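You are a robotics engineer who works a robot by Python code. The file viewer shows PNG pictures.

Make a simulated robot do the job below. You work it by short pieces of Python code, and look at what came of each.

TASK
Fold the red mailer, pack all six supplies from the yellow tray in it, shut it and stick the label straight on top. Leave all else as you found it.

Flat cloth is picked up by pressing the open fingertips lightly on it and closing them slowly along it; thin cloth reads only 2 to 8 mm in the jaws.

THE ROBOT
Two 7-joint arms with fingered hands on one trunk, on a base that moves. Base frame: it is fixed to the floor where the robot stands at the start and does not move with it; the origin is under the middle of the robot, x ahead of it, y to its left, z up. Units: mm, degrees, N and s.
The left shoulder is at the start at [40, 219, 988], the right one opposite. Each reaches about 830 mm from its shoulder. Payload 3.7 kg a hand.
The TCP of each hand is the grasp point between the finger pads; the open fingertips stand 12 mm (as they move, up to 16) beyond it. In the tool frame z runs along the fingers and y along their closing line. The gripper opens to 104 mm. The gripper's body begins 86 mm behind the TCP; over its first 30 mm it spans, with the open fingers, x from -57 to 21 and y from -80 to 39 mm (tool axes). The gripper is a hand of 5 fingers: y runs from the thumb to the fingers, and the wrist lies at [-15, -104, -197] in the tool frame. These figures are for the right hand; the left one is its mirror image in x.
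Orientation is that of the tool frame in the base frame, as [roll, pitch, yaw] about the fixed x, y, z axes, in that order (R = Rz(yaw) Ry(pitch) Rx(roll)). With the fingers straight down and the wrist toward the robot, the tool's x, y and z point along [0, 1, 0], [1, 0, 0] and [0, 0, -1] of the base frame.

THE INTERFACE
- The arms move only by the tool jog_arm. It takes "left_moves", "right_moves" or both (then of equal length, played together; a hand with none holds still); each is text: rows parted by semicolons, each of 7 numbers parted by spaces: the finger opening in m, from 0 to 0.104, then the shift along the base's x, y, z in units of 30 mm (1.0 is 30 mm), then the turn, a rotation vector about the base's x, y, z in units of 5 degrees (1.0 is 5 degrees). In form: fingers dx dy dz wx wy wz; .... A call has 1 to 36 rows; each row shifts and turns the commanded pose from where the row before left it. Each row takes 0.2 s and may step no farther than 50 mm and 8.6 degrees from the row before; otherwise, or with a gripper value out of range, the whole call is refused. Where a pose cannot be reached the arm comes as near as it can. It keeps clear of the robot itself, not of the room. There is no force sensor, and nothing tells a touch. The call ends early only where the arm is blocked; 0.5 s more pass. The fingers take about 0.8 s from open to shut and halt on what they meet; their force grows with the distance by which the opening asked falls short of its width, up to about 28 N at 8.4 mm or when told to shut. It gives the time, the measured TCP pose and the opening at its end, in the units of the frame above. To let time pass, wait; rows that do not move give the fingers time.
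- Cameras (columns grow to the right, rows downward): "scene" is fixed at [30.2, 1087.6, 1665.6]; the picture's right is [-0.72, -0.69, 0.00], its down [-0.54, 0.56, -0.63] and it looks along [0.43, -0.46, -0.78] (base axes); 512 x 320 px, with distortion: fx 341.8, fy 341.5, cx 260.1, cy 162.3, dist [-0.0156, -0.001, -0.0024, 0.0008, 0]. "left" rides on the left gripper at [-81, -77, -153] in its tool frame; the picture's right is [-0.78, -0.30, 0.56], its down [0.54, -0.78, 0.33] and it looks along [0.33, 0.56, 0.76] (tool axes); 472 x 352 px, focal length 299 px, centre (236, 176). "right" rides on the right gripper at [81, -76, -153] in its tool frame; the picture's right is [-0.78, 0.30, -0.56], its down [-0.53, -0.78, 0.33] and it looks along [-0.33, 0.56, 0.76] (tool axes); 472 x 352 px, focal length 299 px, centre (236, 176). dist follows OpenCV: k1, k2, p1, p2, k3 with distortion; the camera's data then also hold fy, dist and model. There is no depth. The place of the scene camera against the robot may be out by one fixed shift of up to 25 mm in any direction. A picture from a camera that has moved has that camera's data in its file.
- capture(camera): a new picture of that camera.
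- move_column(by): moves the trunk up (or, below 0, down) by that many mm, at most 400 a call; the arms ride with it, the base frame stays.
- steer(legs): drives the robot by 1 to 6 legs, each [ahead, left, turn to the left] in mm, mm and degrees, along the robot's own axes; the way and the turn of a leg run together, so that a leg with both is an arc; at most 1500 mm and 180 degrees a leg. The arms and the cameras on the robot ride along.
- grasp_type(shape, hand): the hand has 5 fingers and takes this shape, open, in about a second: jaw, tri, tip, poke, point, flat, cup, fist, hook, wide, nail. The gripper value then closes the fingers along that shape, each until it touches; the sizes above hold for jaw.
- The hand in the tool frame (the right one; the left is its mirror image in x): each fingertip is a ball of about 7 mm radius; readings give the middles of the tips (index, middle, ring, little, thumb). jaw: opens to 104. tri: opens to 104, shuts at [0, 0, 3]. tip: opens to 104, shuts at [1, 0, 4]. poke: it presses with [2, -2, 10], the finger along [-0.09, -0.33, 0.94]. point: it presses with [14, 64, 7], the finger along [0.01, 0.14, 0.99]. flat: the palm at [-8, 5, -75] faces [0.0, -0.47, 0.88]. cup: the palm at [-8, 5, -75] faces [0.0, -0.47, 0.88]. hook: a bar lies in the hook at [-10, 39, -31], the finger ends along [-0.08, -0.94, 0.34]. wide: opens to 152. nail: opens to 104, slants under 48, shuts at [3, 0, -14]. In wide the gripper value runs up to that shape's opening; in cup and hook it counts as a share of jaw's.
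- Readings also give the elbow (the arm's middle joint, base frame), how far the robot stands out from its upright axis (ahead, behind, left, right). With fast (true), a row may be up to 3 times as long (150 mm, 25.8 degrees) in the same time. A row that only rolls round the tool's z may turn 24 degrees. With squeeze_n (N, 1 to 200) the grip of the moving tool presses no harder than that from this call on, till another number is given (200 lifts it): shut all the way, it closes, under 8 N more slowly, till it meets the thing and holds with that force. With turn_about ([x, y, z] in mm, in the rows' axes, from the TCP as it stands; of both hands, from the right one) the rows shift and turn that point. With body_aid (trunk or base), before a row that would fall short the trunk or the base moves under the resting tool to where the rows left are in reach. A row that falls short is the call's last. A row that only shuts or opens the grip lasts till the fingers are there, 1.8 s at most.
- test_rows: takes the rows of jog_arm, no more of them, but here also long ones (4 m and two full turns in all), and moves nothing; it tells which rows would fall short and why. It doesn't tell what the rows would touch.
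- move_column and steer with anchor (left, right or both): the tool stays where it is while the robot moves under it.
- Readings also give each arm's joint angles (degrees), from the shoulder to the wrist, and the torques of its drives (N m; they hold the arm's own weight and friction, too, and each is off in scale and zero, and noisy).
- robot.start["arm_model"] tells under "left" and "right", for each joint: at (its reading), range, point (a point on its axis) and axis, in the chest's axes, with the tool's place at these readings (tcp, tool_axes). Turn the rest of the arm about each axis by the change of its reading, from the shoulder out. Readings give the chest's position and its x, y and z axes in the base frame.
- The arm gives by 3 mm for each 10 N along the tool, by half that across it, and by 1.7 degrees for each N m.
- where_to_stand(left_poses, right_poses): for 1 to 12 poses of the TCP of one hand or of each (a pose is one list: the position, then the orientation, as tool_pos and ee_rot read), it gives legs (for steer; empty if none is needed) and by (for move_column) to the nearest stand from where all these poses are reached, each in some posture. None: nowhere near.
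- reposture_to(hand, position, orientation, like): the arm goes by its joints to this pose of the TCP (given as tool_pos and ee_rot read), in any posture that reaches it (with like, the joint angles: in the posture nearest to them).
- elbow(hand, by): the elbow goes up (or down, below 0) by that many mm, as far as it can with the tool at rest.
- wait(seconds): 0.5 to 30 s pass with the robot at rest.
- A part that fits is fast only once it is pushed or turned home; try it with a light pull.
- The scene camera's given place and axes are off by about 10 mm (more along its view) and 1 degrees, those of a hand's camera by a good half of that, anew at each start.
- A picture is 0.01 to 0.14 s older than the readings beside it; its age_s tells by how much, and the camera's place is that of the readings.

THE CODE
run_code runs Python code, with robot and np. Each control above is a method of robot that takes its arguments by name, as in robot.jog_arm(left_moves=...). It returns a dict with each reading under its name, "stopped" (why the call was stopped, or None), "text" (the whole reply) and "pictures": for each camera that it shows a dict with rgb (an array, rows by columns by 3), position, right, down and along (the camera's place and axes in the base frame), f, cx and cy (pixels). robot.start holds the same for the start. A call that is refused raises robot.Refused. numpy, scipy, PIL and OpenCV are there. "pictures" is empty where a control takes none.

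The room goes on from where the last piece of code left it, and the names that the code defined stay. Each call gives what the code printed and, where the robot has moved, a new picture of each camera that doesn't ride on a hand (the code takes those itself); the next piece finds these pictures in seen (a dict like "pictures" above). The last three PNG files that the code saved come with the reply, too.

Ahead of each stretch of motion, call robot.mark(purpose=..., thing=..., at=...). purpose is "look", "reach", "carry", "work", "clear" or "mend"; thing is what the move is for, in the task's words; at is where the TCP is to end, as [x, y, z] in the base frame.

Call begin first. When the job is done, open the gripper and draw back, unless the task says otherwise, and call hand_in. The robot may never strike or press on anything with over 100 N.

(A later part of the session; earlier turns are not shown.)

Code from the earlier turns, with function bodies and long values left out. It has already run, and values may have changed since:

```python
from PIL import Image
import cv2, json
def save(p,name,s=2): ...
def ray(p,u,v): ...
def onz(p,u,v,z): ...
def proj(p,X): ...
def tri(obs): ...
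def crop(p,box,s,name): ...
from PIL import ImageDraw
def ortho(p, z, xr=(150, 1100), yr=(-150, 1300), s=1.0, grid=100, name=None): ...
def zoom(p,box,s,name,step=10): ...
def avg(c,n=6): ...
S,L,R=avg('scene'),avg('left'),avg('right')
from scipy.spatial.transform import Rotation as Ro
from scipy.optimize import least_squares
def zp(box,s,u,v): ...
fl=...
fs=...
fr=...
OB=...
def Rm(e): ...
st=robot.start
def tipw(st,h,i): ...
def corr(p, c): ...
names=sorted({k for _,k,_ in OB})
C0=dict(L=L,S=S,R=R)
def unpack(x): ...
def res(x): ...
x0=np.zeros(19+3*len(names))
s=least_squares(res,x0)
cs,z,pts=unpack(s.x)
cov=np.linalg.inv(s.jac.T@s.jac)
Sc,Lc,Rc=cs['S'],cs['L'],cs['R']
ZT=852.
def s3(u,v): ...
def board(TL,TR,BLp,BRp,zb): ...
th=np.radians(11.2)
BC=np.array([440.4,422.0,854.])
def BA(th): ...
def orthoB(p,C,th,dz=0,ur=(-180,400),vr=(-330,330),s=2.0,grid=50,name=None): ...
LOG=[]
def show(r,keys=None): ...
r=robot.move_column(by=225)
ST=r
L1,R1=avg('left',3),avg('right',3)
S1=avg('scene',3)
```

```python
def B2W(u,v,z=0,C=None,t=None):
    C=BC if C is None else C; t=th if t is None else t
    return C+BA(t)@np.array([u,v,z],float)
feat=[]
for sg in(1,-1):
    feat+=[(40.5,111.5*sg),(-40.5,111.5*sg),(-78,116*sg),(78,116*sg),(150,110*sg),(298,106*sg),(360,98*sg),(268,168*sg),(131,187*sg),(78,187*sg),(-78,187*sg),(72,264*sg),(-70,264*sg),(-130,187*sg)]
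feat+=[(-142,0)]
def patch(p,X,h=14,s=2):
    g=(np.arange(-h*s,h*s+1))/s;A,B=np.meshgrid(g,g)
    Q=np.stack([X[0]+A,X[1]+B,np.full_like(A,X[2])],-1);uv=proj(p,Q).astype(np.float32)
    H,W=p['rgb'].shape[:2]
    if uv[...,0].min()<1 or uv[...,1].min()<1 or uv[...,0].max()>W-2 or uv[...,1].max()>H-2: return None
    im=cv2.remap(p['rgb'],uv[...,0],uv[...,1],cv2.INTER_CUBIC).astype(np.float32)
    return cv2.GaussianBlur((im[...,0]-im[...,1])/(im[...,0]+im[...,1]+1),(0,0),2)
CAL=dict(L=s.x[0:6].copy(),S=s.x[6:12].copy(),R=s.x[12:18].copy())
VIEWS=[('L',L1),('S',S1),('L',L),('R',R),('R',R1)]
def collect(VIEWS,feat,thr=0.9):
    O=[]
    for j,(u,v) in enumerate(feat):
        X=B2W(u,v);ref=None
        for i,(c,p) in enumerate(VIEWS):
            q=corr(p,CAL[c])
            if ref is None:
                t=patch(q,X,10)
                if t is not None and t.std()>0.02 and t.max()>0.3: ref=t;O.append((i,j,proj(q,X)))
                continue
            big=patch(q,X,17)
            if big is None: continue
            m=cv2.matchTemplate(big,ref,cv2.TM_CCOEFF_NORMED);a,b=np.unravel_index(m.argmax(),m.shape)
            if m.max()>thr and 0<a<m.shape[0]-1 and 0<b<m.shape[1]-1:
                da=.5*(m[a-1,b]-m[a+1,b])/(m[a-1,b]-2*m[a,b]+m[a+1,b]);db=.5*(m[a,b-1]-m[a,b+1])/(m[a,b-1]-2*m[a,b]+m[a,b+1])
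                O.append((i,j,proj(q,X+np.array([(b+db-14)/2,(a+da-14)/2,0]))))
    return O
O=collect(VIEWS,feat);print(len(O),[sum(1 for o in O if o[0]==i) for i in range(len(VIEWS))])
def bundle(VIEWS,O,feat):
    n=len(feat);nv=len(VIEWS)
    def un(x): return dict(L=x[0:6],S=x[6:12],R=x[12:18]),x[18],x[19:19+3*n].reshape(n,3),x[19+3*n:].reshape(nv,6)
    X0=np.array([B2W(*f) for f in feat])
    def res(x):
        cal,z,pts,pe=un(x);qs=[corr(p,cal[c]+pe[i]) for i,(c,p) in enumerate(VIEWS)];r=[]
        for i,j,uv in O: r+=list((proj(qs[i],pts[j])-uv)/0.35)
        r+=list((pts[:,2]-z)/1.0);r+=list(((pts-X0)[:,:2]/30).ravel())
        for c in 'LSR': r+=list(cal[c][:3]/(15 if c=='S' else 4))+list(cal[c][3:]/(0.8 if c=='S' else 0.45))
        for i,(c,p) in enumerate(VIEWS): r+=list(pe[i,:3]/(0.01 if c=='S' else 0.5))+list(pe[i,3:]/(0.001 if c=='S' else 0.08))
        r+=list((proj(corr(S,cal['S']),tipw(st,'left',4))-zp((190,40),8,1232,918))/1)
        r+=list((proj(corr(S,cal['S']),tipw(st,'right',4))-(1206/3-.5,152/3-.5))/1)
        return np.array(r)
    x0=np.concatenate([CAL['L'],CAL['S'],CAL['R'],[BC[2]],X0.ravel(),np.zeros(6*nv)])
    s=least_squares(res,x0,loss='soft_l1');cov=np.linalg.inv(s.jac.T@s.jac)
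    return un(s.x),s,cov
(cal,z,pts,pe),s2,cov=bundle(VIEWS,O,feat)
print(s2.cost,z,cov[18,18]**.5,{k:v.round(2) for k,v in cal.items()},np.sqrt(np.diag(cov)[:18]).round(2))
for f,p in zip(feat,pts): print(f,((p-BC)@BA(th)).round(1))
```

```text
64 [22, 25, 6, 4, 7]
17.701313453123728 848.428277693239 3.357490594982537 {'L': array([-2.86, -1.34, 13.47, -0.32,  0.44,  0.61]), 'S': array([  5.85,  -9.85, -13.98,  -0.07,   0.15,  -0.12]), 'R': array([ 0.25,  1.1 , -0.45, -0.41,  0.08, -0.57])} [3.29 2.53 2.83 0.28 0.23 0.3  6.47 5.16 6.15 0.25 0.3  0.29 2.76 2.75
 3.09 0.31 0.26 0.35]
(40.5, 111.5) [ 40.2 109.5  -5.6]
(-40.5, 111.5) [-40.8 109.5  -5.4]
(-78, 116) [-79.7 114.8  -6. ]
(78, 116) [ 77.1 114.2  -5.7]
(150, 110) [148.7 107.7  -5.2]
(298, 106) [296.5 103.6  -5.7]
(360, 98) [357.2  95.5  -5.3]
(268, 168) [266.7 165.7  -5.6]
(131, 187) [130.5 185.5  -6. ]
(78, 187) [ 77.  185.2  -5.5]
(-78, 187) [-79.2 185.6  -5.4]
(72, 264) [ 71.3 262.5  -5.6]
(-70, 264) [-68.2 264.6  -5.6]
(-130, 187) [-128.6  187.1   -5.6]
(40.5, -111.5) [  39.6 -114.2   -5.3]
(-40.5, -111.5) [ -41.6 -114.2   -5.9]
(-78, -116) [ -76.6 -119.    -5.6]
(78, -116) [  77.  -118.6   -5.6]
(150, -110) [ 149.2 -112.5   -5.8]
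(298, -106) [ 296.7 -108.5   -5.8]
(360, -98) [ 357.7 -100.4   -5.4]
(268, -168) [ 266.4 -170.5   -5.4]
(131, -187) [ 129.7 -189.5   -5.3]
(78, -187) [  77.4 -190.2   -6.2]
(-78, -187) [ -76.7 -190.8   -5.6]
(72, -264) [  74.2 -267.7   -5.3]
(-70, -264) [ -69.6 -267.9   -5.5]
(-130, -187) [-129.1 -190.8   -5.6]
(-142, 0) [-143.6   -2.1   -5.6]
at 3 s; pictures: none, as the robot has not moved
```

```python
CAL={k:v.copy() for k,v in cal.items()}
BC=np.array([pts[[0,1,14,15],0].mean(),pts[[0,1,14,15],1].mean(),z]);d=pts[[0,1]].mean(0)-pts[[14,15]].mean(0);th=np.arctan2(-d[0],d[1]);print(BC,np.degrees(th))
AM=robot.start['arm_model']
def rv(a,deg): return Ro.from_rotvec(np.radians(deg)*np.asarray(a,float)/np.linalg.norm(a)).as_matrix()
def fk(h,q):
    m=AM[h];Rr=np.eye(3);t=np.zeros(3);ps=[];ax=[]
    for i in range(7):
        p=np.array(m['point'][i]);a=np.array(m['axis'][i]);ps.append(Rr@p+t);ax.append(Rr@a)
        Q=rv(a,q[i]-m['at'][i]);t=t+Rr@(p-Q@p);Rr=Rr@Q
    return Rr@np.array(m['tcp'])+t,Rr@np.array(m['tool_axes']).T,np.array(ps),np.array(ax)
def ik(h,p,Rt,q0,chest,it=80,wmid=0.02):
    c,A=chest;p=A.T@(np.array(p)-c);Rt=A.T@Rt;q=np.array(q0,float);lim=np.array(AM[h]['range']);mid=lim.mean(1);half=(lim[:,1]-lim[:,0])/2
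    for k in range(it):
        x,Rr,ps,ax=fk(h,q);e=np.r_[p-x,200*Ro.from_matrix(Rt@Rr.T).as_rotvec()]
        J=np.vstack([np.cross(ax,x-ps).T,200*ax.T]);Ji=J.T@np.linalg.inv(J@J.T+100*np.eye(6))
        g=-((q-mid)/half)**5*wmid*10
        dq=Ji@e+(np.eye(7)-Ji@J)@g*(k<it-10);dq*=min(1,0.2/(np.abs(dq).max()+1e-9));q=np.clip(q+np.degrees(dq),lim[:,0],lim[:,1])
    x,Rr,ps,ax=fk(h,q);err=np.linalg.norm(p-x)+np.degrees(np.linalg.norm(Ro.from_matrix(Rt@Rr.T).as_rotvec()))
    return q,err,ps@A.T+c
R0=np.array([[0,1,0],[1,0,0],[0,0,-1.]]).T
def ori(yaw=0,tilt=0,roll=0,t=None):
    # in box frame: yaw about z; tilt>0: fingers point forward (wrist lower); roll about the hand's forward axis
    return BA(th if t is None else t)@rv([0,0,1],yaw)@rv([1,0,0],roll)@rv([0,1,0],-tilt)@R0
def chest_at(D,off=0,hd=None,zc=1211.4):
    hd=th if hd is None else hd
    c=B2W(-D,off);c[2]=zc;return c,BA(hd)
tests=[('left',(20,20,5),(-60,0)),('left',(20,20,5),(-90,0)),('left',(0,117,40),(-90,0)),('left',(0,260,5),(-90,0)),('left',(0,260,5),(-60,0)),
('right',(-220,-150,-20),(40,0)),('right',(-240,-90,-20),(0,0)),('right',(110,-190,5),(90,0)),('right',(110,-190,5),(60,0)),('right',(0,-270,5),(90,0)),('right',(0,-330,5),(90,0)),('right',(0,-117,40),(90,0)),('right',(0,-140,140),(90,0)),('right',(170,-150,60),(70,0)),('right',(160,-270,75),(-11,60))]
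for D in(440,480,520):
    ch=chest_at(D);print('D',D,ch[0].round())
    for h,p,o in tests:
        q0=[20,40,0,90,0,0,0]
        best=None
        for q0 in([40,50,40,90,60,-60,0] if h=='left' else [40,50,-40,90,-60,60,0],ST[h+'_joint angles']):
            q,e,ps=ik(h,B2W(*p),ori(*o),q0,ch)
            if best is None or e<best[1]-1: best=(q,e,ps)
        q,e,ps=best
        print(' ',h,p,o,q.round(),round(e,1),'elb',((ps[3]-BC)@BA(th)).round())
```

```text
[440.23700333 419.57998266 848.42827769] 11.028707065529748
D 440 [   8.  335. 1211.]
  left (20, 20, 5) (-60, 0) [ 39.  25. -52.  99.  51. -67.  -8.] 0.0 elb [-205.  338.  145.]
  left (20, 20, 5) (-90, 0) [ 49.  24. -58.  86.  78. -70. -44.] 0.0 elb [-170.  333.  178.]
  left (0, 117, 40) (-90, 0) [ 48.  41. -54.  97.  87. -72. -48.] 0.0 elb [-206.  412.  206.]
  left (0, 260, 5) (-90, 0) [ 38.  52. -43.  87.  96. -77. -72.] 0.0 elb [-262.  459.  212.]
  left (0, 260, 5) (-60, 0) [ 20.  52. -25. 101.  78. -67. -40.] 0.0 elb [-313.  461.  181.]
  right (-220, -150, -20) (40, 0) [ -36.   -1.    3.  144. -155.   82.  140.] 18.1 elb [-573. -218.   96.]
  right (-240, -90, -20) (0, 0) [-26.  21. -50. 144. -36. -86.  45.] 2.2 elb [-522. -320.   87.]
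  right (110, -190, 5) (90, 0) [ 67.  35. -77.  58. -69.  68. 102.] 0.0 elb [-148. -385.  260.]
  right (110, -190, 5) (60, 0) [ 61.  43. -72.  77. -88.  51. 143.] 0.0 elb [-185. -425.  248.]
  right (0, -270, 5) (90, 0) [ 56.  59. -71.  87. -70.  65. 104.] 0.0 elb [-249. -484.  268.]
  right (0, -330, 5) (90, 0) [ 55.  63. -70.  80. -65.  69.  95.] 0.0 elb [-263. -494.  276.]
  right (0, -117, 40) (90, 0) [ 64.  45. -77.  97. -82.  59. 132.] 0.0 elb [-186. -434.  262.]
  right (0, -140, 140) (90, 0) [ 81.  51. -83. 102. -70.  64. 134.] 0.0 elb [-188. -456.  331.]
  right (170, -150, 60) (70, 0) [ 74.  29. -78.  55. -75.  61. 126.] 0.0 elb [-124. -359.  287.]
  right (160, -270, 75) (-11, 60) [  6.  -6.  10.  96. -13.  -3.   5.] 0.0 elb [-349. -190.   51.]
D 480 [ -31.  328. 1211.]
  left (20, 20, 5) (-60, 0) [ 44.  22. -52.  89.  55. -66. -13.] 0.0 elb [-225.  322.  156.]
  left (20, 20, 5) (-90, 0) [ 53.  20. -58.  74.  80. -70. -51.] 0.0 elb [-192.  310.  189.]
  left (0, 117, 40) (-90, 0) [ 52.  36. -55.  86.  89. -74. -53.] 0.0 elb [-223.  391.  212.]
  left (0, 260, 5) (-90, 0) [ 45.  47. -47.  76.  96. -79. -76.] 0.0 elb [-269.  438.  214.]
  left (0, 260, 5) (-60, 0) [ 29.  48. -29.  91.  78. -68. -43.] 0.0 elb [-318.  445.  180.]
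  right (-220, -150, -20) (40, 0) [ -27.    2.    1.  142. -155.   85.  145.] 0.0 elb [-564. -231.   70.]
  right (-240, -90, -20) (0, 0) [-18.  19. -47. 142. -28. -89.  43.] 0.0 elb [-523. -312.   70.]
  right (110, -190, 5) (90, 0) [ 70.  24. -76.  36. -68.  74.  92.] 0.0 elb [-159. -333.  265.]
  right (110, -190, 5) (60, 0) [ 66.  37. -76.  64. -81.  51. 135.] 0.0 elb [-197. -396.  257.]
  right (0, -270, 5) (90, 0) [ 61.  53. -74.  76. -68.  68. 101.] 0.0 elb [-258. -463.  266.]
  right (0, -330, 5) (90, 0) [ 61.  56. -73.  68. -64.  73.  91.] 0.0 elb [-267. -473.  273.]
  right (0, -117, 40) (90, 0) [ 67.  41. -79.  86. -78.  61. 126.] 0.0 elb [-205. -413.  268.]
  right (0, -140, 140) (90, 0) [ 82.  46. -83.  91. -67.  66. 129.] 0.0 elb [-208. -436.  333.]
  right (170, -150, 60) (70, 0) [ 76.  17. -75.  31. -73.  66. 113.] 0.0 elb [-140. -297.  293.]
  right (160, -270, 75) (-11, 60) [ 13.  -6.  11.  87. -11.  -1.   2.] 0.0 elb [-350. -189.   60.]
D 520 [ -70.  320. 1211.]
  left (20, 20, 5) (-60, 0) [ 48.  18. -51.  78.  58. -64. -20.] 0.0 elb [-245.  303.  169.]
  left (20, 20, 5) (-90, 0) [ 57.  15. -56.  60.  82. -72. -59.] 0.0 elb [-214.  280.  203.]
  left (0, 117, 40) (-90, 0) [ 56.  31. -56.  74.  90. -76. -60.] 0.0 elb [-240.  366.  219.]
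  left (0, 260, 5) (-90, 0) [ 52.  40. -49.  63.  95. -81. -81.] 0.0 elb [-274.  411.  219.]
  left (0, 260, 5) (-60, 0) [ 37.  43. -33.  81.  78. -70. -47.] 0.0 elb [-324.  426.  183.]
  right (-220, -150, -20) (40, 0) [ -18.    4.   -0.  136. -155.   87.  149.] 0.0 elb [-557. -245.   55.]
  right (-240, -90, -20) (0, 0) [ -4.  24. -50. 138. -18. -94.  50.] 0.0 elb [-490. -335.   66.]
  right (110, -190, 5) (90, 0) [ 74.   8. -70.   4. -71.  80.  77.] 15.1 elb [-174. -249.  284.]
  right (110, -190, 5) (60, 0) [ 68.  28. -76.  46. -76.  55. 125.] 0.0 elb [-210. -353.  261.]
  right (0, -270, 5) (90, 0) [ 65.  46. -76.  62. -66.  71.  96.] 0.0 elb [-265. -434.  266.]
  right (0, -330, 5) (90, 0) [ 65.  47. -76.  54. -63.  76.  86.] 0.0 elb [-270. -442.  272.]
  right (0, -117, 40) (90, 0) [ 70.  35. -79.  74. -74.  63. 119.] 0.0 elb [-225. -387.  272.]
  right (0, -140, 140) (90, 0) [ 83.  40. -84.  79. -65.  69. 123.] 0.0 elb [-227. -411.  334.]
  right (170, -150, 60) (70, 0) [ 80.   4. -67.   2. -76.  69.  99.] 22.8 elb [-166. -223.  313.]
  right (160, -270, 75) (-11, 60) [21. -6. 13. 77. -6.  1. -5.] 0.0 elb [-351. -190.   75.]
at 3 s; pictures: none, as the robot has not moved
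```

```python
def C_(c,p): return corr(p,CAL[c[0].upper()])
def plane(p,a,b):
    o,d1=ray(p,*a);_,d2=ray(p,*b);n=np.cross(d1,d2);return o,n/np.linalg.norm(n)
o,n=plane(C_('L',L1),(190/2-.5,670/2-.5),(305/2-.5,703/2-.5))
Sc=C_('S',S1)
for uv in[(710,465),(873,700)]:
    a,d=ray(Sc,*s3(*uv));X=a+d*((o-a)@n)/(d@n);print(X.round(),((X-BC)@BA(th)).round())
zoom(L1,(60,180,300,352),5,'zl.png',20)
zoom(S1,(290,0,450,130),8,'zs.png')
```

```text
[ 386.  776. 1125.] [ 15. 360. 277.]
[261. 713. 846.] [-120.  322.   -3.]
at 3 s; pictures: zl.png, zs.png
```

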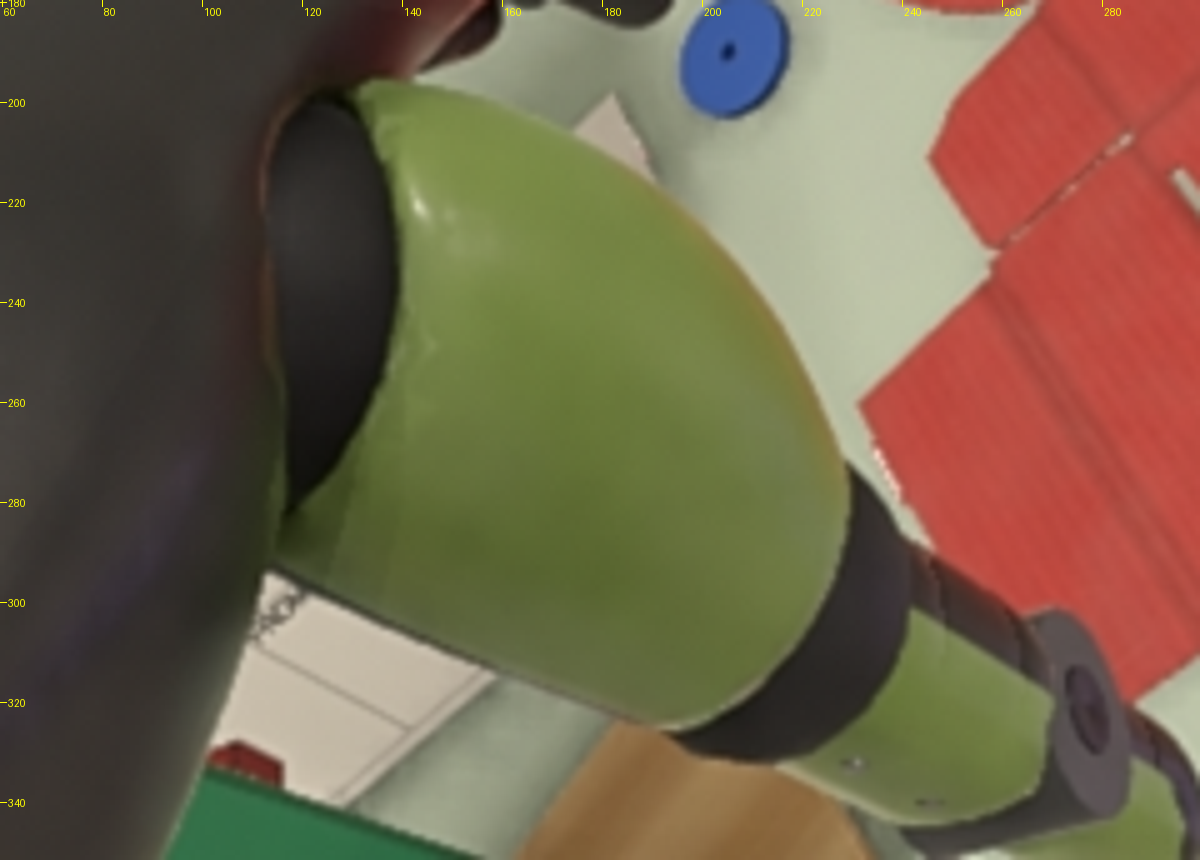

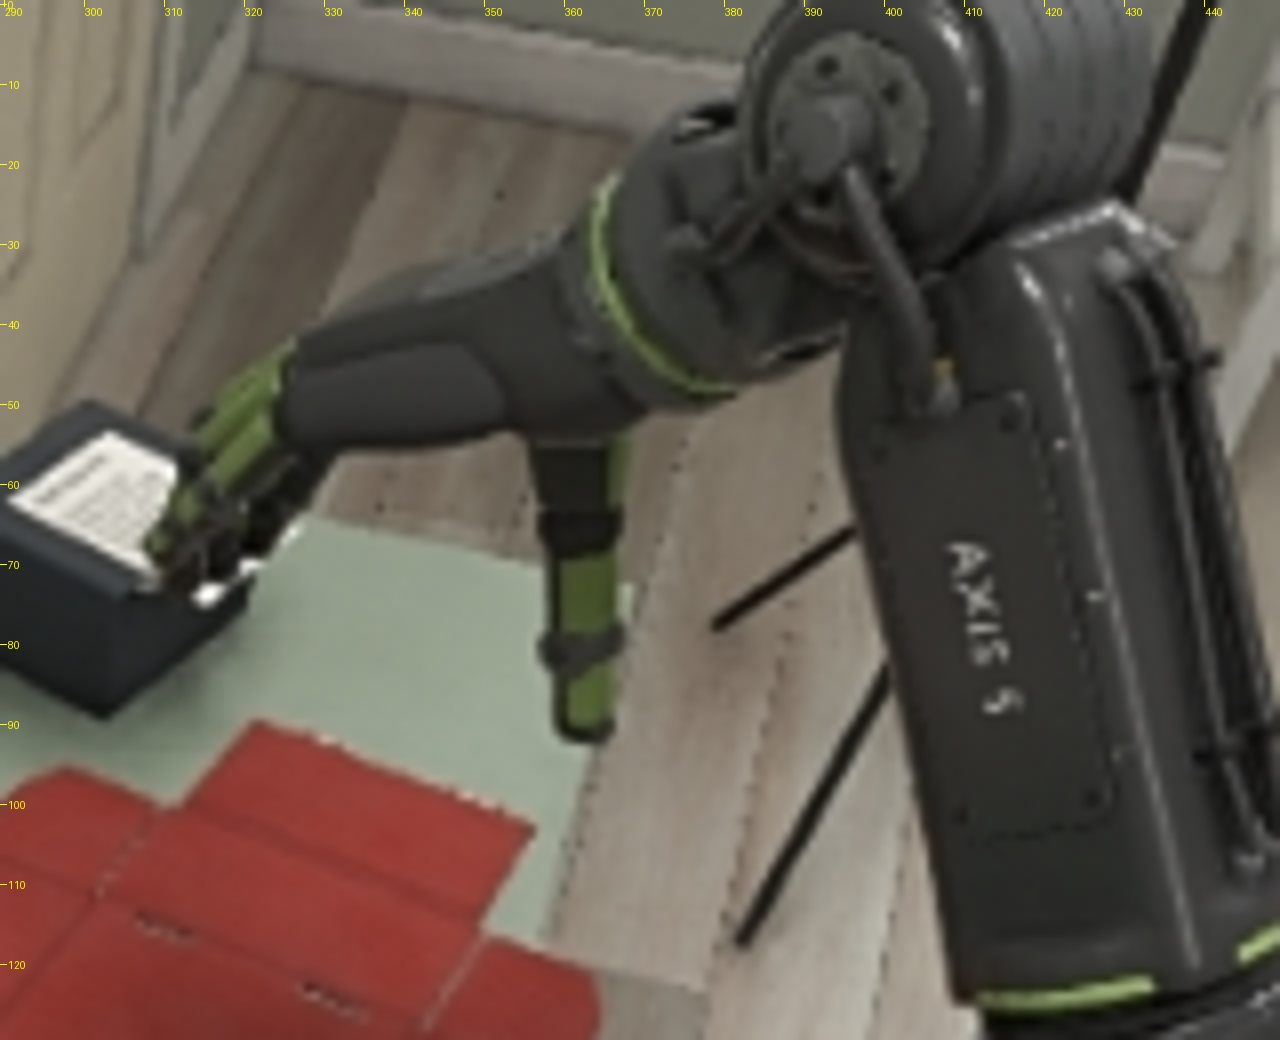

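```python
tgt=B2W(-460,0);print(tgt)
x,y,hd=ST['robot x, y, heading'];dh=np.degrees(th)-hd
dl=rv([0,0,1],-(hd+dh/2))@np.array([tgt[0]-x,tgt[1]-y,0]);print(dl,dh)
robot.mark(purpose='reach',thing='red mailer',at=[216,868,1195])
r=robot.steer(legs=[[float(dl[0]),float(dl[1]),float(dh)]]);show(r);ST=r
L2,R2=avg('left',3),avg('right',3);S2=avg('scene',3)
save(L2,'left.png');save(R2,'right.png')
```

```text
[-11.26746766 331.58161519 848.42827769]
[ 24.14132056 331.00048468   0.        ] 10.928707065529748
stopped None
clock 6.0
left_tool_pos [232.7, 872.9, 1197.6]
left_ee_rot [-180.0, -0.1, 100.8]
left_grip_width 103.6
left_shape jaw
left_fingertips [[-6.2, 58.1, 3.0], [11.1, 58.6, 4.0], [28.4, 60.6, -0.2], [43.0, 56.2, -18.6], [0.3, -58.8, 2.0]]
left_joint angles [-9.9, 80.0, 58.8, 110.1, 87.4, -103.1, 11.7]
left_joint torques [3.24, 13.12, 4.8, -0.08, -0.24, 0.66, 0.1]
left_elbow [-63.6, 870.2, 1175.6]
right_tool_pos [394.5, 480.0, 1283.8]
right_ee_rot [-179.9, -0.1, 100.7]
right_grip_width 103.5
right_shape jaw
right_fingertips [[6.4, 57.6, 2.8], [-11.6, 58.1, 4.6], [-28.4, 59.7, 0.1], [-43.1, 56.4, -19.3], [0.3, -59.2, 2.2]]
right_joint angles [122.9, 5.7, -75.7, 87.6, -94.8, 103.6, -99.1]
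right_joint torques [17.36, 2.86, 3.82, -4.39, -0.43, -0.21, -0.02]
right_elbow [333.9, 167.8, 1390.0]
trunk travel left (down, up) [-449.0, 22.0]
robot x, y, heading [-8.3, 339.2, 10.7]
stands out [498.0, 307.0, 594.0, 293.0]
chest position [-6.2, 338.8, 1213.2]
chest axes [[0.9824, 0.1866, -0.0014], [-0.1866, 0.9824, -0.0007], [0.0013, 0.0009, 1.0]]
at 6 s; pictures: scene, left.png, right.png
```

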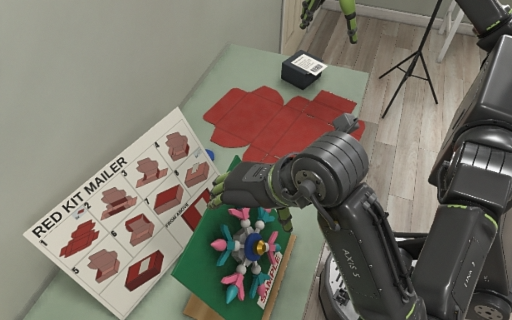

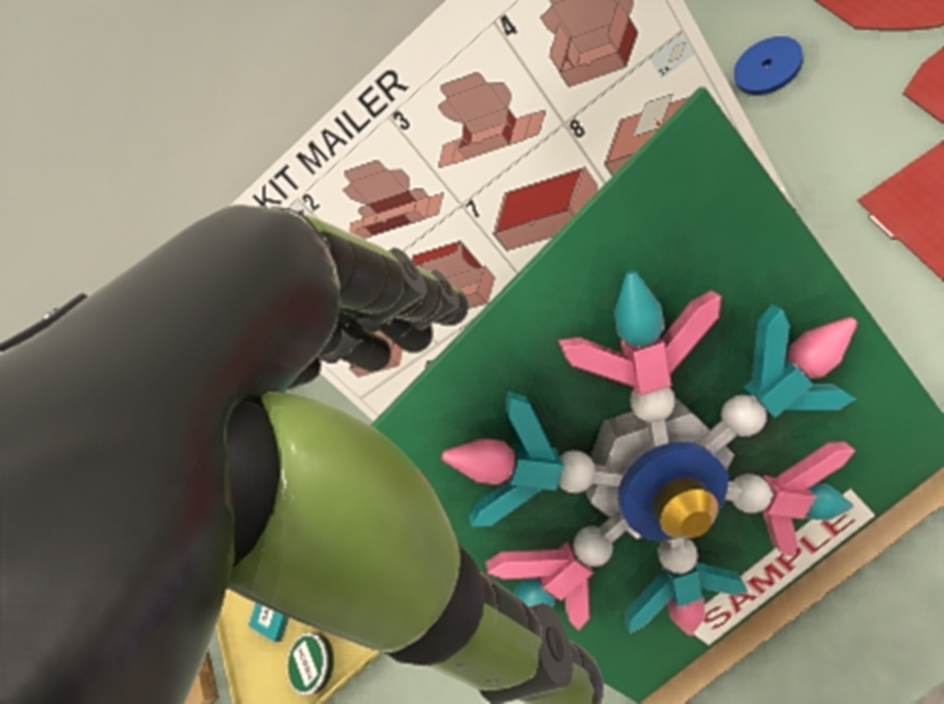

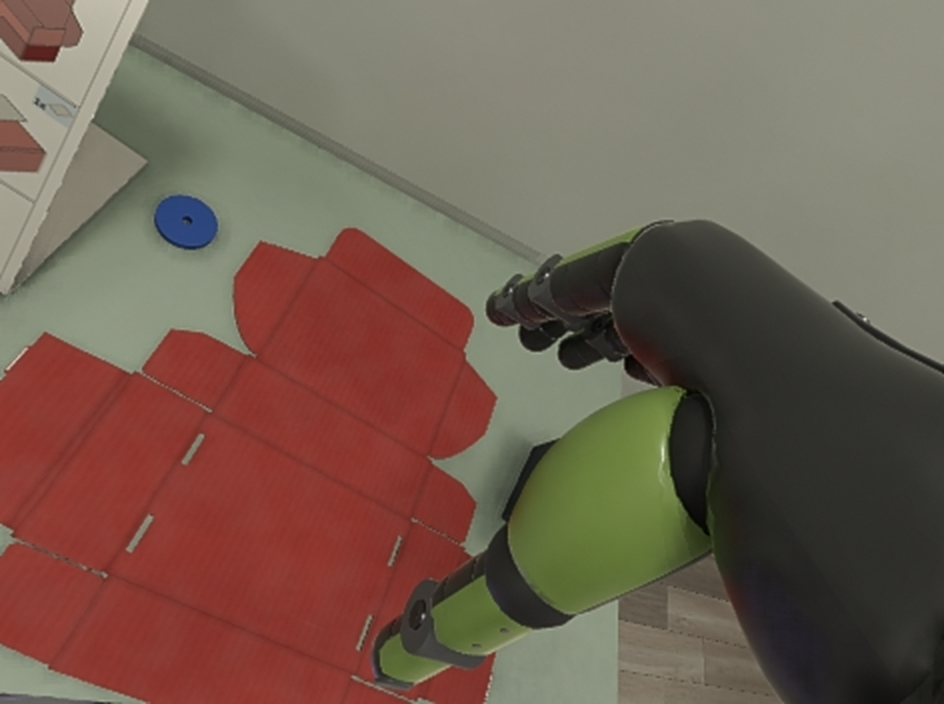

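```python
VIEWS=[('L',L1),('R',R2),('S',S1),('L',L),('R',R),('R',R1),('L',L2)]
O=collect(VIEWS,feat);print(len(O),[sum(1 for o in O if o[0]==i) for i in range(len(VIEWS))])
(cal,z,pts,pe),s2,cov=bundle(VIEWS,O,feat)
print(s2.cost,z,cov[18,18]**.5,{k:v.round(2) for k,v in cal.items()},np.sqrt(np.diag(cov)[:18]).round(2));print(pe.round(2))
CAL={k:v.copy() for k,v in cal.items()}
BC=np.array([pts[[0,1,14,15],0].mean(),pts[[0,1,14,15],1].mean(),z]);d=pts[[0,1]].mean(0)-pts[[14,15]].mean(0);th=np.arctan2(-d[0],d[1]);print(BC,np.degrees(th))
def W2B(X): return (np.asarray(X,float)-BC)@BA(th)
q=C_('L',L2)
for uv in[(155,332),(133,310),(188,328),(110,310)]: print(uv,onz(q,*uv,860).round())
print('board top',tri([(q,351,43.5),(C_('S',S1),*s3(710,465))]))
zoom(L2,(80,270,220,352),8,'zl.png',20)
orthoB(C_('R',R2),BC,th,name='oR.png');orthoB(C_('L',L1),BC,th,name='oL.png')
```

```text
85 [22, 20, 25, 6, 4, 7, 1]
22.921450173664528 848.8923379834937 2.9423905555648595 {'L': array([-2.65, -1.18, 14.15, -0.26,  0.54,  0.57]), 'S': array([  4.99,  -9.77, -10.79,  -0.02,   0.24,  -0.14]), 'R': array([ 0.26,  1.53, -0.17, -0.42,  0.04, -0.44])} [2.86 2.26 2.46 0.22 0.18 0.14 4.38 4.31 4.61 0.22 0.21 0.17 2.4  2.53
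 2.83 0.18 0.2  0.17]
[[ 0.05  0.1  -0.   -0.05  0.04 -0.02]
 [ 0.03 -0.12 -0.07  0.04 -0.01  0.03]
 [ 0.   -0.   -0.    0.    0.   -0.  ]
 [-0.15 -0.16  0.1   0.05 -0.04  0.03]
 [-0.08 -0.06 -0.03  0.01 -0.02 -0.  ]
 [ 0.05  0.21  0.1  -0.08  0.03 -0.04]
 [ 0.06  0.04 -0.03 -0.01  0.02  0.01]]
[439.90201869 418.51386973 848.89233798] 11.019693632755661
(155, 332) [ 224. 1307.  860.]
(133, 310) [ 278. 1374.  860.]
(188, 328) [ 218. 1218.  860.]
(110, 310) [ 293. 1455.  860.]
board top (array([ 389.35915072,  772.5799657 , 1120.48681621]), [0.1, 0.1])
at 6 s; pictures: zl.png, oR.png, oL.png
```

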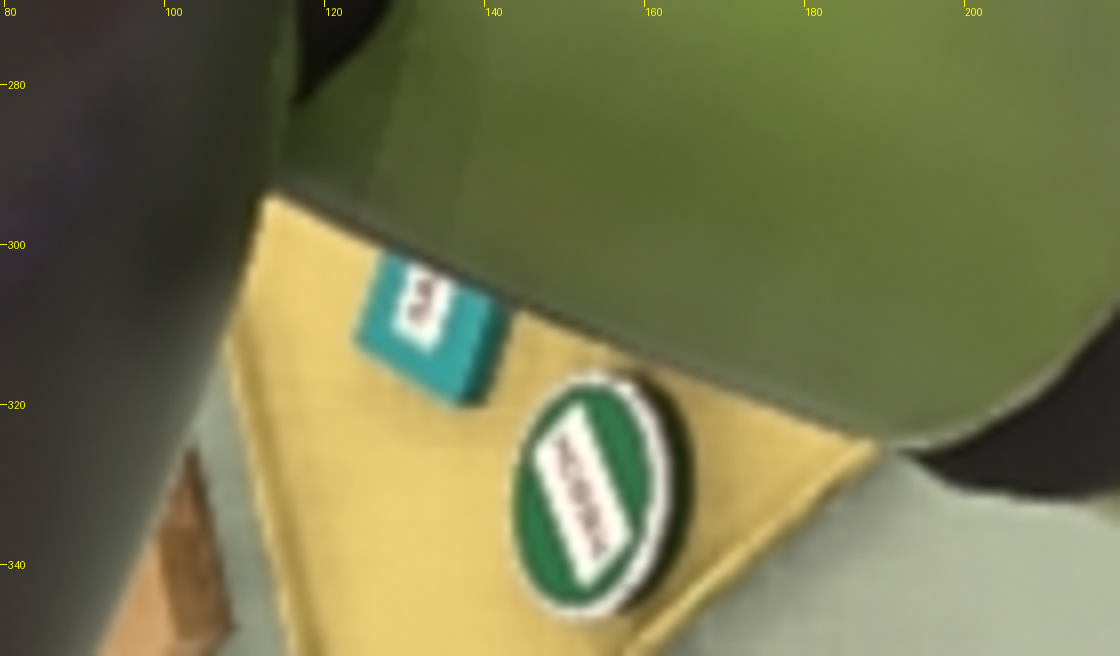

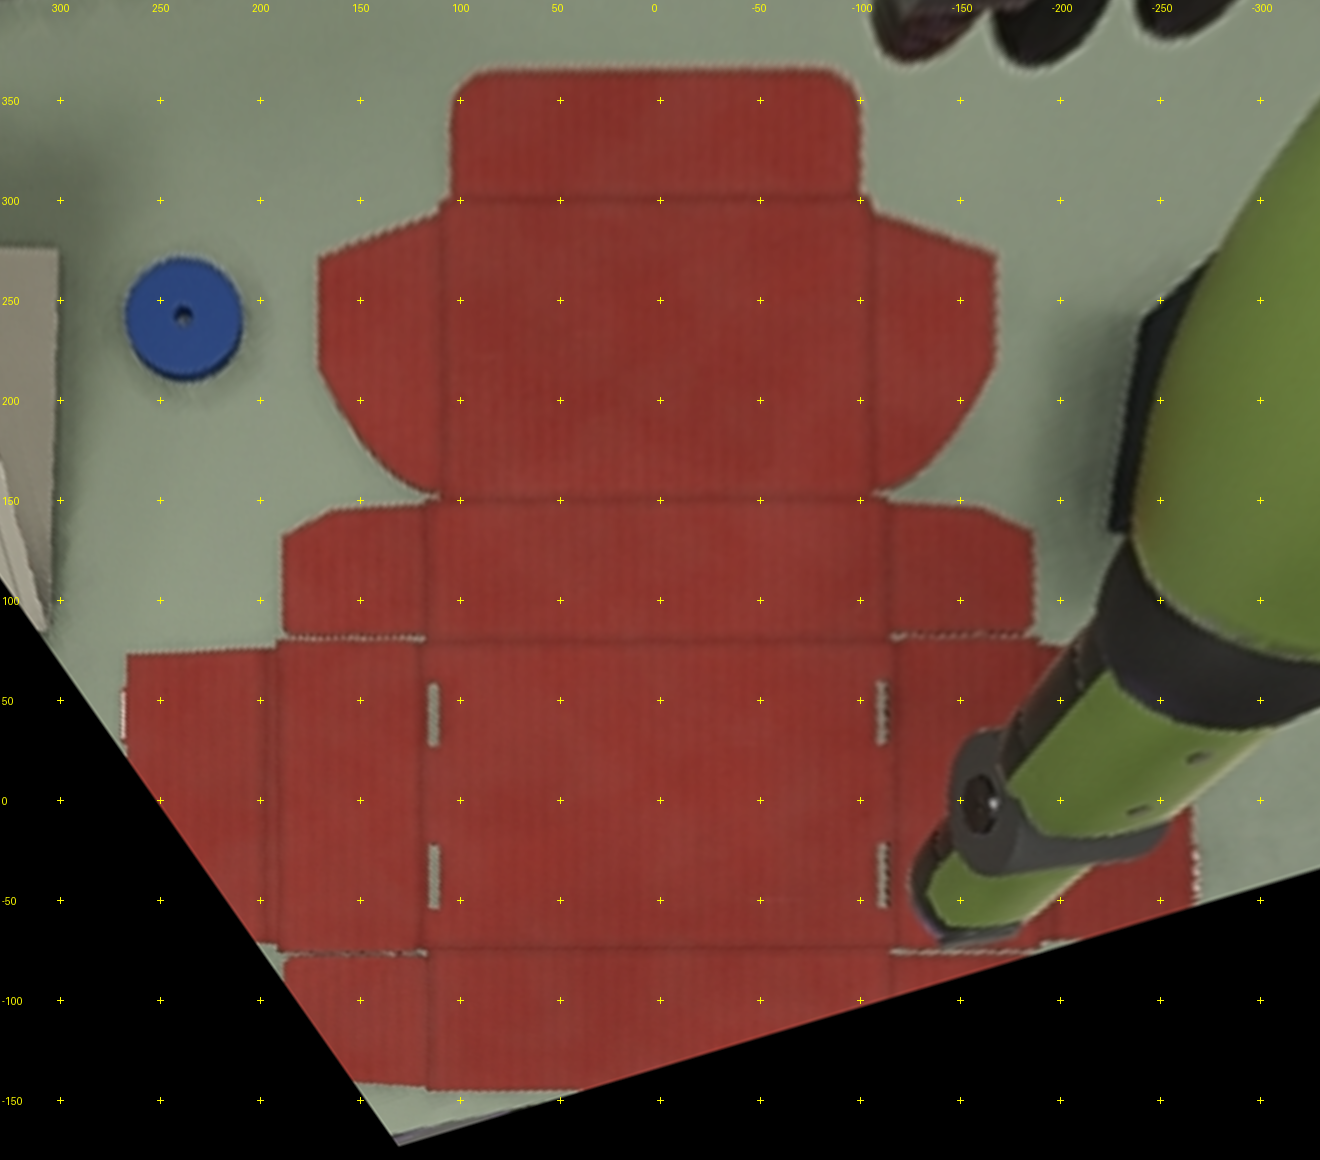

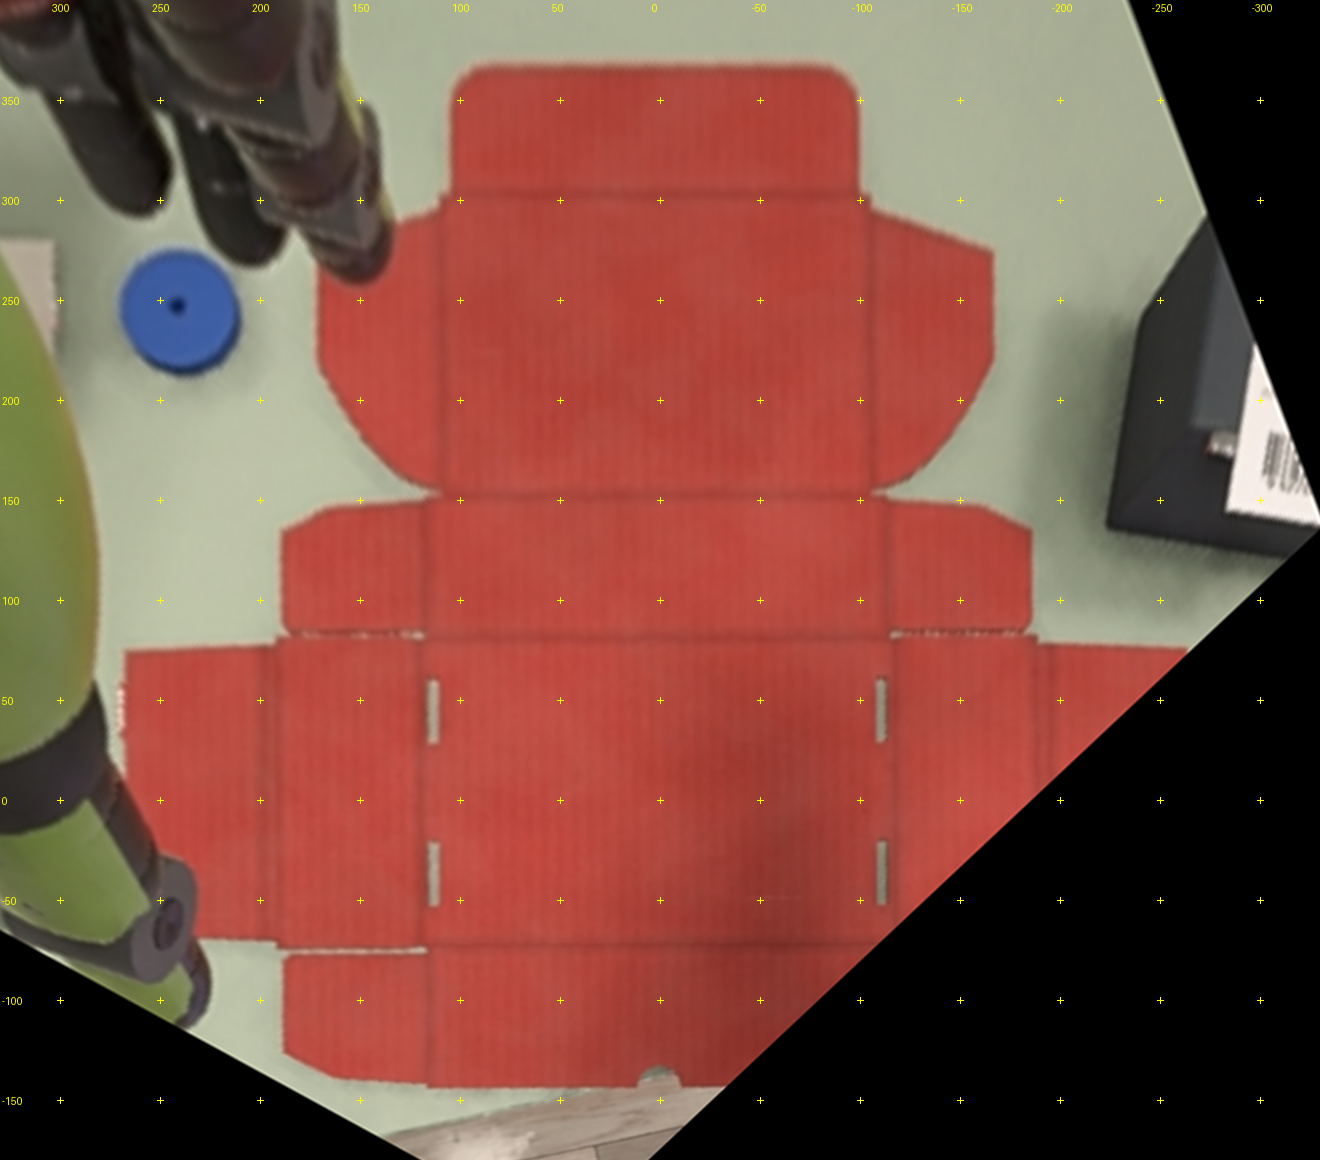

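```python
BC=B2W(2.8,1.2,0);print(BC)
robot.mark(purpose='reach',thing='red mailer front wall',at=[330,290,850])
r=robot.grasp_type(shape='nail',hand='right');show(r,['right','stop','clock']);ST=r
R3=avg('right',3);save(R3,'right.png')
def chest(): return np.array(ST['chest position']),np.array(ST['chest axes']).T
def fromtip(tipB,Rw,tipT): return B2W(*tipB)-Rw@np.array(tipT,float)
IDX=np.array(ST['right_fingertips'][0])
for p,o in[((-135,-100,-15),(40,35)),((-100,-100,50),(40,15)),((-50,-100,50),(40,0)),((110,-190,5),(90,10)),((110,-190,5),(60,10)),((40,-90,60),(120,0)),((0,-270,5),(90,20)),((0,-100,40),(90,0)),((0,-100,40),(0,0)),((170,-150,60),(70,0)),((160,-270,75),(-11,60))]:
    Rw=ori(*o);X=fromtip(p,Rw,IDX)
    out=[]
    for q0 in([40,40,-40,100,-70,60,130],[40,40,-40,100,100,-60,-50],[10,30,-20,110,0,-20,0]):
        q,e,ps=ik('right',X,Rw,q0,chest());out.append(f"{q.round().astype(int)} e{e:.0f} elb{W2B(ps[3]).round().astype(int)}")
    print(p,o);print('    '+'\n    '.join(out))
```

```text
[442.42101534 420.22695346 848.89233798]
stopped None
clock 6.9
right_tool_pos [394.3, 482.3, 1283.7]
right_ee_rot [-179.9, 0.1, 100.7]
right_grip_width 103.4
right_shape nail
right_fingertips [[-0.1, 58.0, 2.6], [-8.6, -3.8, -44.9], [-24.7, -7.2, -52.7], [-37.1, -9.2, -57.5], [0.3, -59.2, 2.2]]
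right_joint angles [122.9, 5.5, -75.7, 87.5, -94.8, 103.6, -99.0]
right_joint torques [16.73, 2.93, 3.88, -4.76, -0.34, -0.13, -0.07]
right_elbow [336.3, 165.3, 1386.6]
(-135, -100, -15) (40, 35)
    [-13  63 -53 122 -88 -22 119] e0 elb[-441 -488  207]
    [-33  48 -24 122  56   2 -34] e0 elb[-523 -443  172]
    [-34  47 -22 122  12   1   9] e0 elb[-528 -438  170]
(-100, -100, 50) (40, 15)
    [ -20    2    8  142 -141   81  144] e0 elb[-507 -226   61]
    [ -4  62 -34 142  22 -43  28] e0 elb[-413 -490  207]
    [ -9  58 -27 142  25 -45  22] e0 elb[-428 -479  190]
(-50, -100, 50) (40, 0)
    [   4   10   -5  134 -150  101  162] e0 elb[-378 -267   54]
    [ 34  57 -54 134  44 -65  28] e0 elb[-304 -472  218]
    [ 27  54 -45 134  44 -69  23] e0 elb[-315 -462  195]
(110, -190, 5) (90, 10)
    [ 65  30 -68  31 -61  82  79] e0 elb[-157 -358  251]
    [ 59  27 -43  31  97 -87 -99] e0 elb[-160 -346  230]
    [ 70  31 -87  31 -44  78  76] e0 elb[-152 -362  268]
(110, -190, 5) (60, 10)
    [ 48  51 -60  76 -75  48 122] e0 elb[-251 -449  230]
    [ 36  43 -34  76  89 -61 -56] e0 elb[-263 -421  179]
    [ 41  47 -45  76  96 -55 -56] e0 elb[-258 -436  202]
(40, -90, 60) (120, 0)
    [ 78  27 -87  55 -60  85  83] e0 elb[-131 -341  305]
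    [ 71  26 -71  55 107 -91 -94] e0 elb[-137 -335  275]
    [ 71  26 -72  55 108 -91 -94] e0 elb[-136 -336  277]
(0, -270, 5) (90, 20)
    [ 49  54 -63  54 -47  82  72] e0 elb[-259 -459  239]
    [  37   47  -32   54  112  -91 -102] e0 elb[-268 -437  195]
    [ 59  55 -83  54 -34  78  67] e0 elb[-248 -464  265]
(0, -100, 40) (90, 0)
    [ 62  49 -73  92 -78  63 123] e0 elb[-217 -441  266]
    [ 52  46 -58  92  95 -71 -56] e0 elb[-226 -430  230]
    [ 55  47 -63  92  97 -69 -56] e0 elb[-223 -434  241]
(0, -100, 40) (0, 0)
    [  -2   -8  -17  137 -164   96  172] e152 elb[-406 -162   52]
    [ 43  37 -67 129  19 -95  73] e0 elb[-233 -393  177]
    [  10   10  -29  129   -5 -101   29] e0 elb[-344 -258   59]
(170, -150, 60) (70, 0)
    [ 72  34 -73  54 -75  65 119] e0 elb[-156 -377  284]
    [ 64  31 -52  54  89 -74 -59] e0 elb[-160 -363  251]
    [ 65  31 -56  54  92 -72 -59] e0 elb[-159 -366  256]
(160, -270, 75) (-11, 60)
    [  5  22 -21  89 -87 -32 108] e0 elb[-370 -324   70]
    [  2  -1   5  89  41   8 -43] e0 elb[-384 -208   49]
    [ 3 -6 10 89  1  6 -7] e0 elb[-381 -186   50]
at 7 s; pictures: scene, right.png
```

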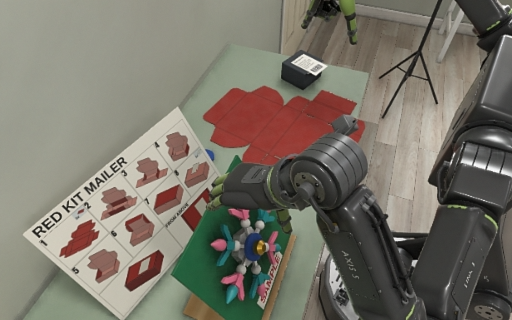

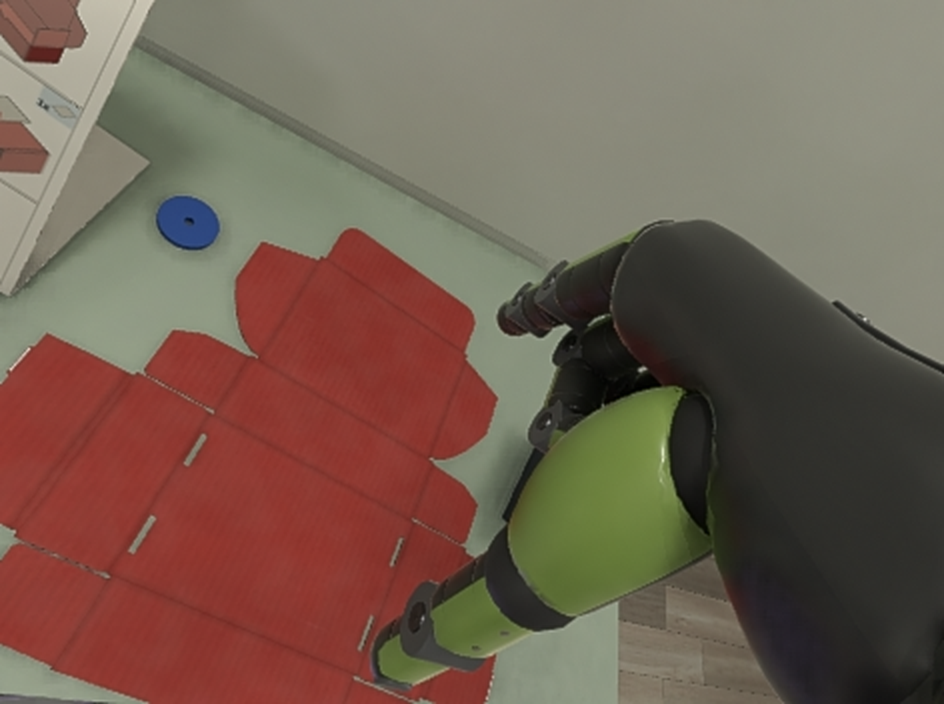

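```python
from scipy.spatial.transform import Slerp
from scipy.ndimage import gaussian_filter1d
CMD={}
def meas(h): return np.array(ST[h+'_tool_pos'],float),Rm(ST[h+'_ee_rot'])
def sync(h,g=None):
    p,Rr=meas(h);CMD[h]=[p,Rr,(CMD[h][2] if h in CMD else 104.) if g is None else g]
sync('left');sync('right')
def O_(yaw=0,lean=0,side=0,tilt=0,t=None):
    # box frame. lean>0: fingers point to +u; side>0: fingers point to +v; tilt about the hand's own x
    return BA(th if t is None else t)@rv([1,0,0],side)@rv([0,1,0],-lean)@rv([0,0,1],yaw)@rv([0,1,0],-tilt)@R0
def dense(h,wps,step,ang,rnd=0,start=None):
    # wps: (pos,R,grip[,step]); returns samples and their 'row time'
    cur=start or CMD[h];Ps=[cur[0]];Qs=[Ro.from_matrix(cur[1])];G=[cur[2]];T=[0];pg=cur[2]
    for w in wps:
        p=Ps[-1] if w[0] is None else np.array(w[0],float);Q=Qs[-1] if w[1] is None else Ro.from_matrix(w[1]);g=G[-1] if len(w)<3 or w[2] is None else w[2];sp=w[3] if len(w)>3 else step
        dt=max(np.linalg.norm(p-Ps[-1])/sp,np.degrees((Q*Qs[-1].inv()).magnitude())/ang,abs(g-G[-1])/26,1e-3)
        Ps.append(p);Qs.append(Q);G.append(g);T.append(T[-1]+dt)
    T=np.array(T);n=max(int(T[-1]*20),4);tt=np.linspace(0,T[-1],n+1)
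    Pd=np.stack([np.interp(tt,T,np.array(Ps)[:,k]) for k in range(3)],1);Qd=Slerp(T,Ro.concatenate(Qs))(np.clip(tt,0,T[-1])).as_quat();Gd=np.interp(tt,T,G)
    for i in range(1,len(Qd)):
        if Qd[i]@Qd[i-1]<0: Qd[i]*=-1
    if rnd>0:
        def sm(A):
            k=min(int(rnd*20*3)+1,len(A)-1);E=np.vstack([2*A[0]-A[k:0:-1],A,2*A[-1]-A[-2:-k-2:-1]]);return gaussian_filter1d(E,rnd*20,axis=0,truncate=min(3,k/(rnd*20)))[k:-k]
        Pd=sm(Pd);Qd=sm(Qd)
    return tt,Pd,Qd,Gd
def sample(D,n,ease=1.0):
    tt,Pd,Qd,Gd=D;w=np.minimum(1,np.minimum(np.arange(n)+1,n-np.arange(n))/(1+ease));s=np.cumsum(w)/w.sum()*tt[-1]
    I=lambda A:np.stack([np.interp(s,tt,A[:,k]) for k in range(A.shape[1])],1)
    return [(p,Ro.from_quat(q).as_matrix(),g) for p,q,g in zip(I(Pd),I(Qd),np.interp(s,tt,Gd))]
def plan(left=None,right=None,step=38,ang=7,rnd=0.0,ease=1.0,n=None):
    D={h:dense(h,w,step,ang,rnd) for h,w in(('left',left),('right',right)) if w}
    n=n or int(np.ceil(max(d[0][-1] for d in D.values())+ease))
    return {h:sample(d,n,ease) for h,d in D.items()}
def rows(h,seq,cur=None):
    p,Rr,_=cur or CMD[h];out=[]
    for q,Q,g in seq:
        w=np.degrees(Ro.from_matrix(Q@Rr.T).as_rotvec())/5;d=(q-p)/30
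        out.append(f"{max(0,g)/1000:.4f} "+" ".join(f"{x:.4f}" for x in(*d,*w)));p,Rr=q,Q
    return "; ".join(out)
def test(pl):
    for a in [0]:
        r=robot.test_rows(**{h+'_moves':rows(h,s[:36]) for h,s in pl.items()});print('TEST',len(list(pl.values())[0]),r['text'][:700])
def rep():
    for h in('left','right'):
        p,Rr=meas(h);e=(p-CMD[h][0])@BA(th);a=np.degrees(Ro.from_matrix(Rr@CMD[h][1].T).as_rotvec())@BA(th)
        print(h,ST[h+'_shape'],'tcpB',W2B(p).round(1),'err',e.round(1),a.round(1),'w',ST[h+'_grip_width'],'idx',W2B(tipw(ST,h,0)).round(1),'thb',W2B(tipw(ST,h,4)).round(1),'q',np.round(ST[h+'_joint angles']).astype(int),'elb',W2B(ST[h+'_elbow']).round())
def run(pl,quiet=False,**kw):
    global ST
    n=len(list(pl.values())[0]);k=int(np.ceil(n/36));cuts=np.linspace(0,n,k+1).round().astype(int)
    for a,b in zip(cuts[:-1],cuts[1:]):
        r=robot.jog_arm(**{h+'_moves':rows(h,s[a:b]) for h,s in pl.items()},**kw)
        ST={**ST,**r};LOG.append(r)
        for h,s in pl.items(): CMD[h]=list(s[b-1])
        if r['stopped']:
            print('STOPPED',r['stopped']);rep()
            for h in pl: sync(h)
            return False
    if not quiet: print('t',ST['clock']);rep()
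    return True
def mk(purpose,thing,pl,h=None):
    h=h or list(pl)[-1];robot.mark(purpose=purpose,thing=thing,at=[float(x) for x in pl[h][-1][0].round()])
def sim(h,seq,q0=None,every=3):
    q=np.array(ST[h+'_joint angles'] if q0 is None else q0,float)
    for i,(p,Rr,g) in enumerate(seq):
        q,e,ps=ik(h,p,Rr,q,chest(),it=25)
        if i%every==0 or i==len(seq)-1 or e>1: print('  ',i,q.round().astype(int),f'e{e:.0f}','elb',W2B(ps[3]).round(),'wr',W2B(ps[5]).round())
    return q
PIC={}
def pics(which='lr',n=2,s=2):
    for c in which:
        nm={'l':'left','r':'right','s':'scene'}[c];PIC[c]=C_(c,avg(nm,n));PIC[c]['st']=ST;HIST.append((c,PIC[c]))
        if c=='s': zoom(PIC[c],(170,10,410,230),5,'scene.png',20)
        else: save(PIC[c],nm+'.png',s)
HIST=[]
# table edge
qa=C_('L',L1);qb=C_('R',R1);E=[W2B(onz(qa,757/2-.5,703/2-.5,BC[2]-2)),W2B(onz(qa,942/2-.5,513/2-.5,BC[2]-2)),W2B(onz(qb,335/2-.5,527/2-.5,BC[2]-2)),W2B(onz(qb,10/2-.5,518/2-.5,BC[2]-2))];print(np.round(E,1))
E=np.array(E);ec=np.polyfit(E[:,1],E[:,0],1);print(ec,np.polyval(ec,[-100,-187,240]))
Rw=O_(30,38);Xpre=fromtip((-185,-103,25),Rw,IDX);print(W2B(Xpre))
q,e,ps=ik('right',Xpre,Rw,[-20,50,-30,125,30,-20,0],chest());print(q.round(),e,W2B(ps[3]),W2B(ps[5]))
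def arcF(a,r=57,off=9.5,v=-103): 
    a=np.radians(a);return (-76.5-r*np.cos(a)-off*np.sin(a),v,r*np.sin(a)-off*np.cos(a))
seq=[(fromtip(p,O_(30,l),IDX),O_(30,l),104) for p,l in[((-137,-103,-30),38)]+[(arcF(a),38 if a<70 else 38-(a-70)*.3) for a in range(10,121,10)]]
sim('right',seq,q,1);qpre=q
```

```text
[[-171.9  137.7   -2. ]
 [-145.6  -33.7   -2. ]
 [ -37.3 -463.7   -2. ]
 [ -94.4 -208.1   -2. ]]
[  -0.23053123 -145.01791107] [-121.96478766 -101.90857029 -200.34540725]
[-226.22148558 -131.91339746   -3.90630682]
[-60.  15. -12. 136. -17.  -3.  -5.] 3.9292261859924073e-13 [-674.75228994 -289.1928803   196.3531264 ] [-413.0977976  -197.07853081  100.41767001]
   0 [-47  15 -13 124 -16  -3  -2] e0 elb [-627. -289.  140.] wr [-365. -197.   45.]
   1 [-47  17 -14 130 -17  -9   0] e0 elb [-628. -300.  145.] wr [-362. -197.   76.]
   2 [-48  18 -14 132 -19 -11   2] e0 elb [-627. -306.  146.] wr [-361. -197.   86.]
   3 [-47  19 -15 134 -21 -13   5] e0 elb [-624. -313.  146.] wr [-359. -197.   96.]
   4 [-46  21 -16 136 -24 -16   9] e0 elb [-617. -323.  144.] wr [-354. -197.  105.]
   5 [-44  24 -17 137 -26 -19  13] e0 elb [-606. -335.  141.] wr [-349. -197.  113.]
   6 [-41  26 -19 138 -28 -22  17] e0 elb [-592. -348.  137.] wr [-341. -197.  120.]
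   7 [-38  30 -21 139 -30 -26  22] e0 elb [-575. -363.  134.] wr [-333. -197.  126.]
   8 [-32  36 -25 141 -27 -35  25] e0 elb [-540. -390.  132.] wr [-320. -197.  142.]
   9 [-25  40 -29 142 -23 -43  28] e0 elb [-505. -410.  132.] wr [-305. -197.  156.]
   10 [-18  43 -32 143 -17 -49  29] e0 elb [-474. -423.  133.] wr [-289. -197.  168.]
   11 [-11  45 -34 142 -10 -53  30] e0 elb [-447. -429.  134.] wr [-273. -197.  178.]
   12 [ -6  46 -36 142  -4 -57  29] e0 elb [-425. -432.  135.] wr [-257. -197.  186.]
at 7 s; pictures: none, as the robot has not moved
```

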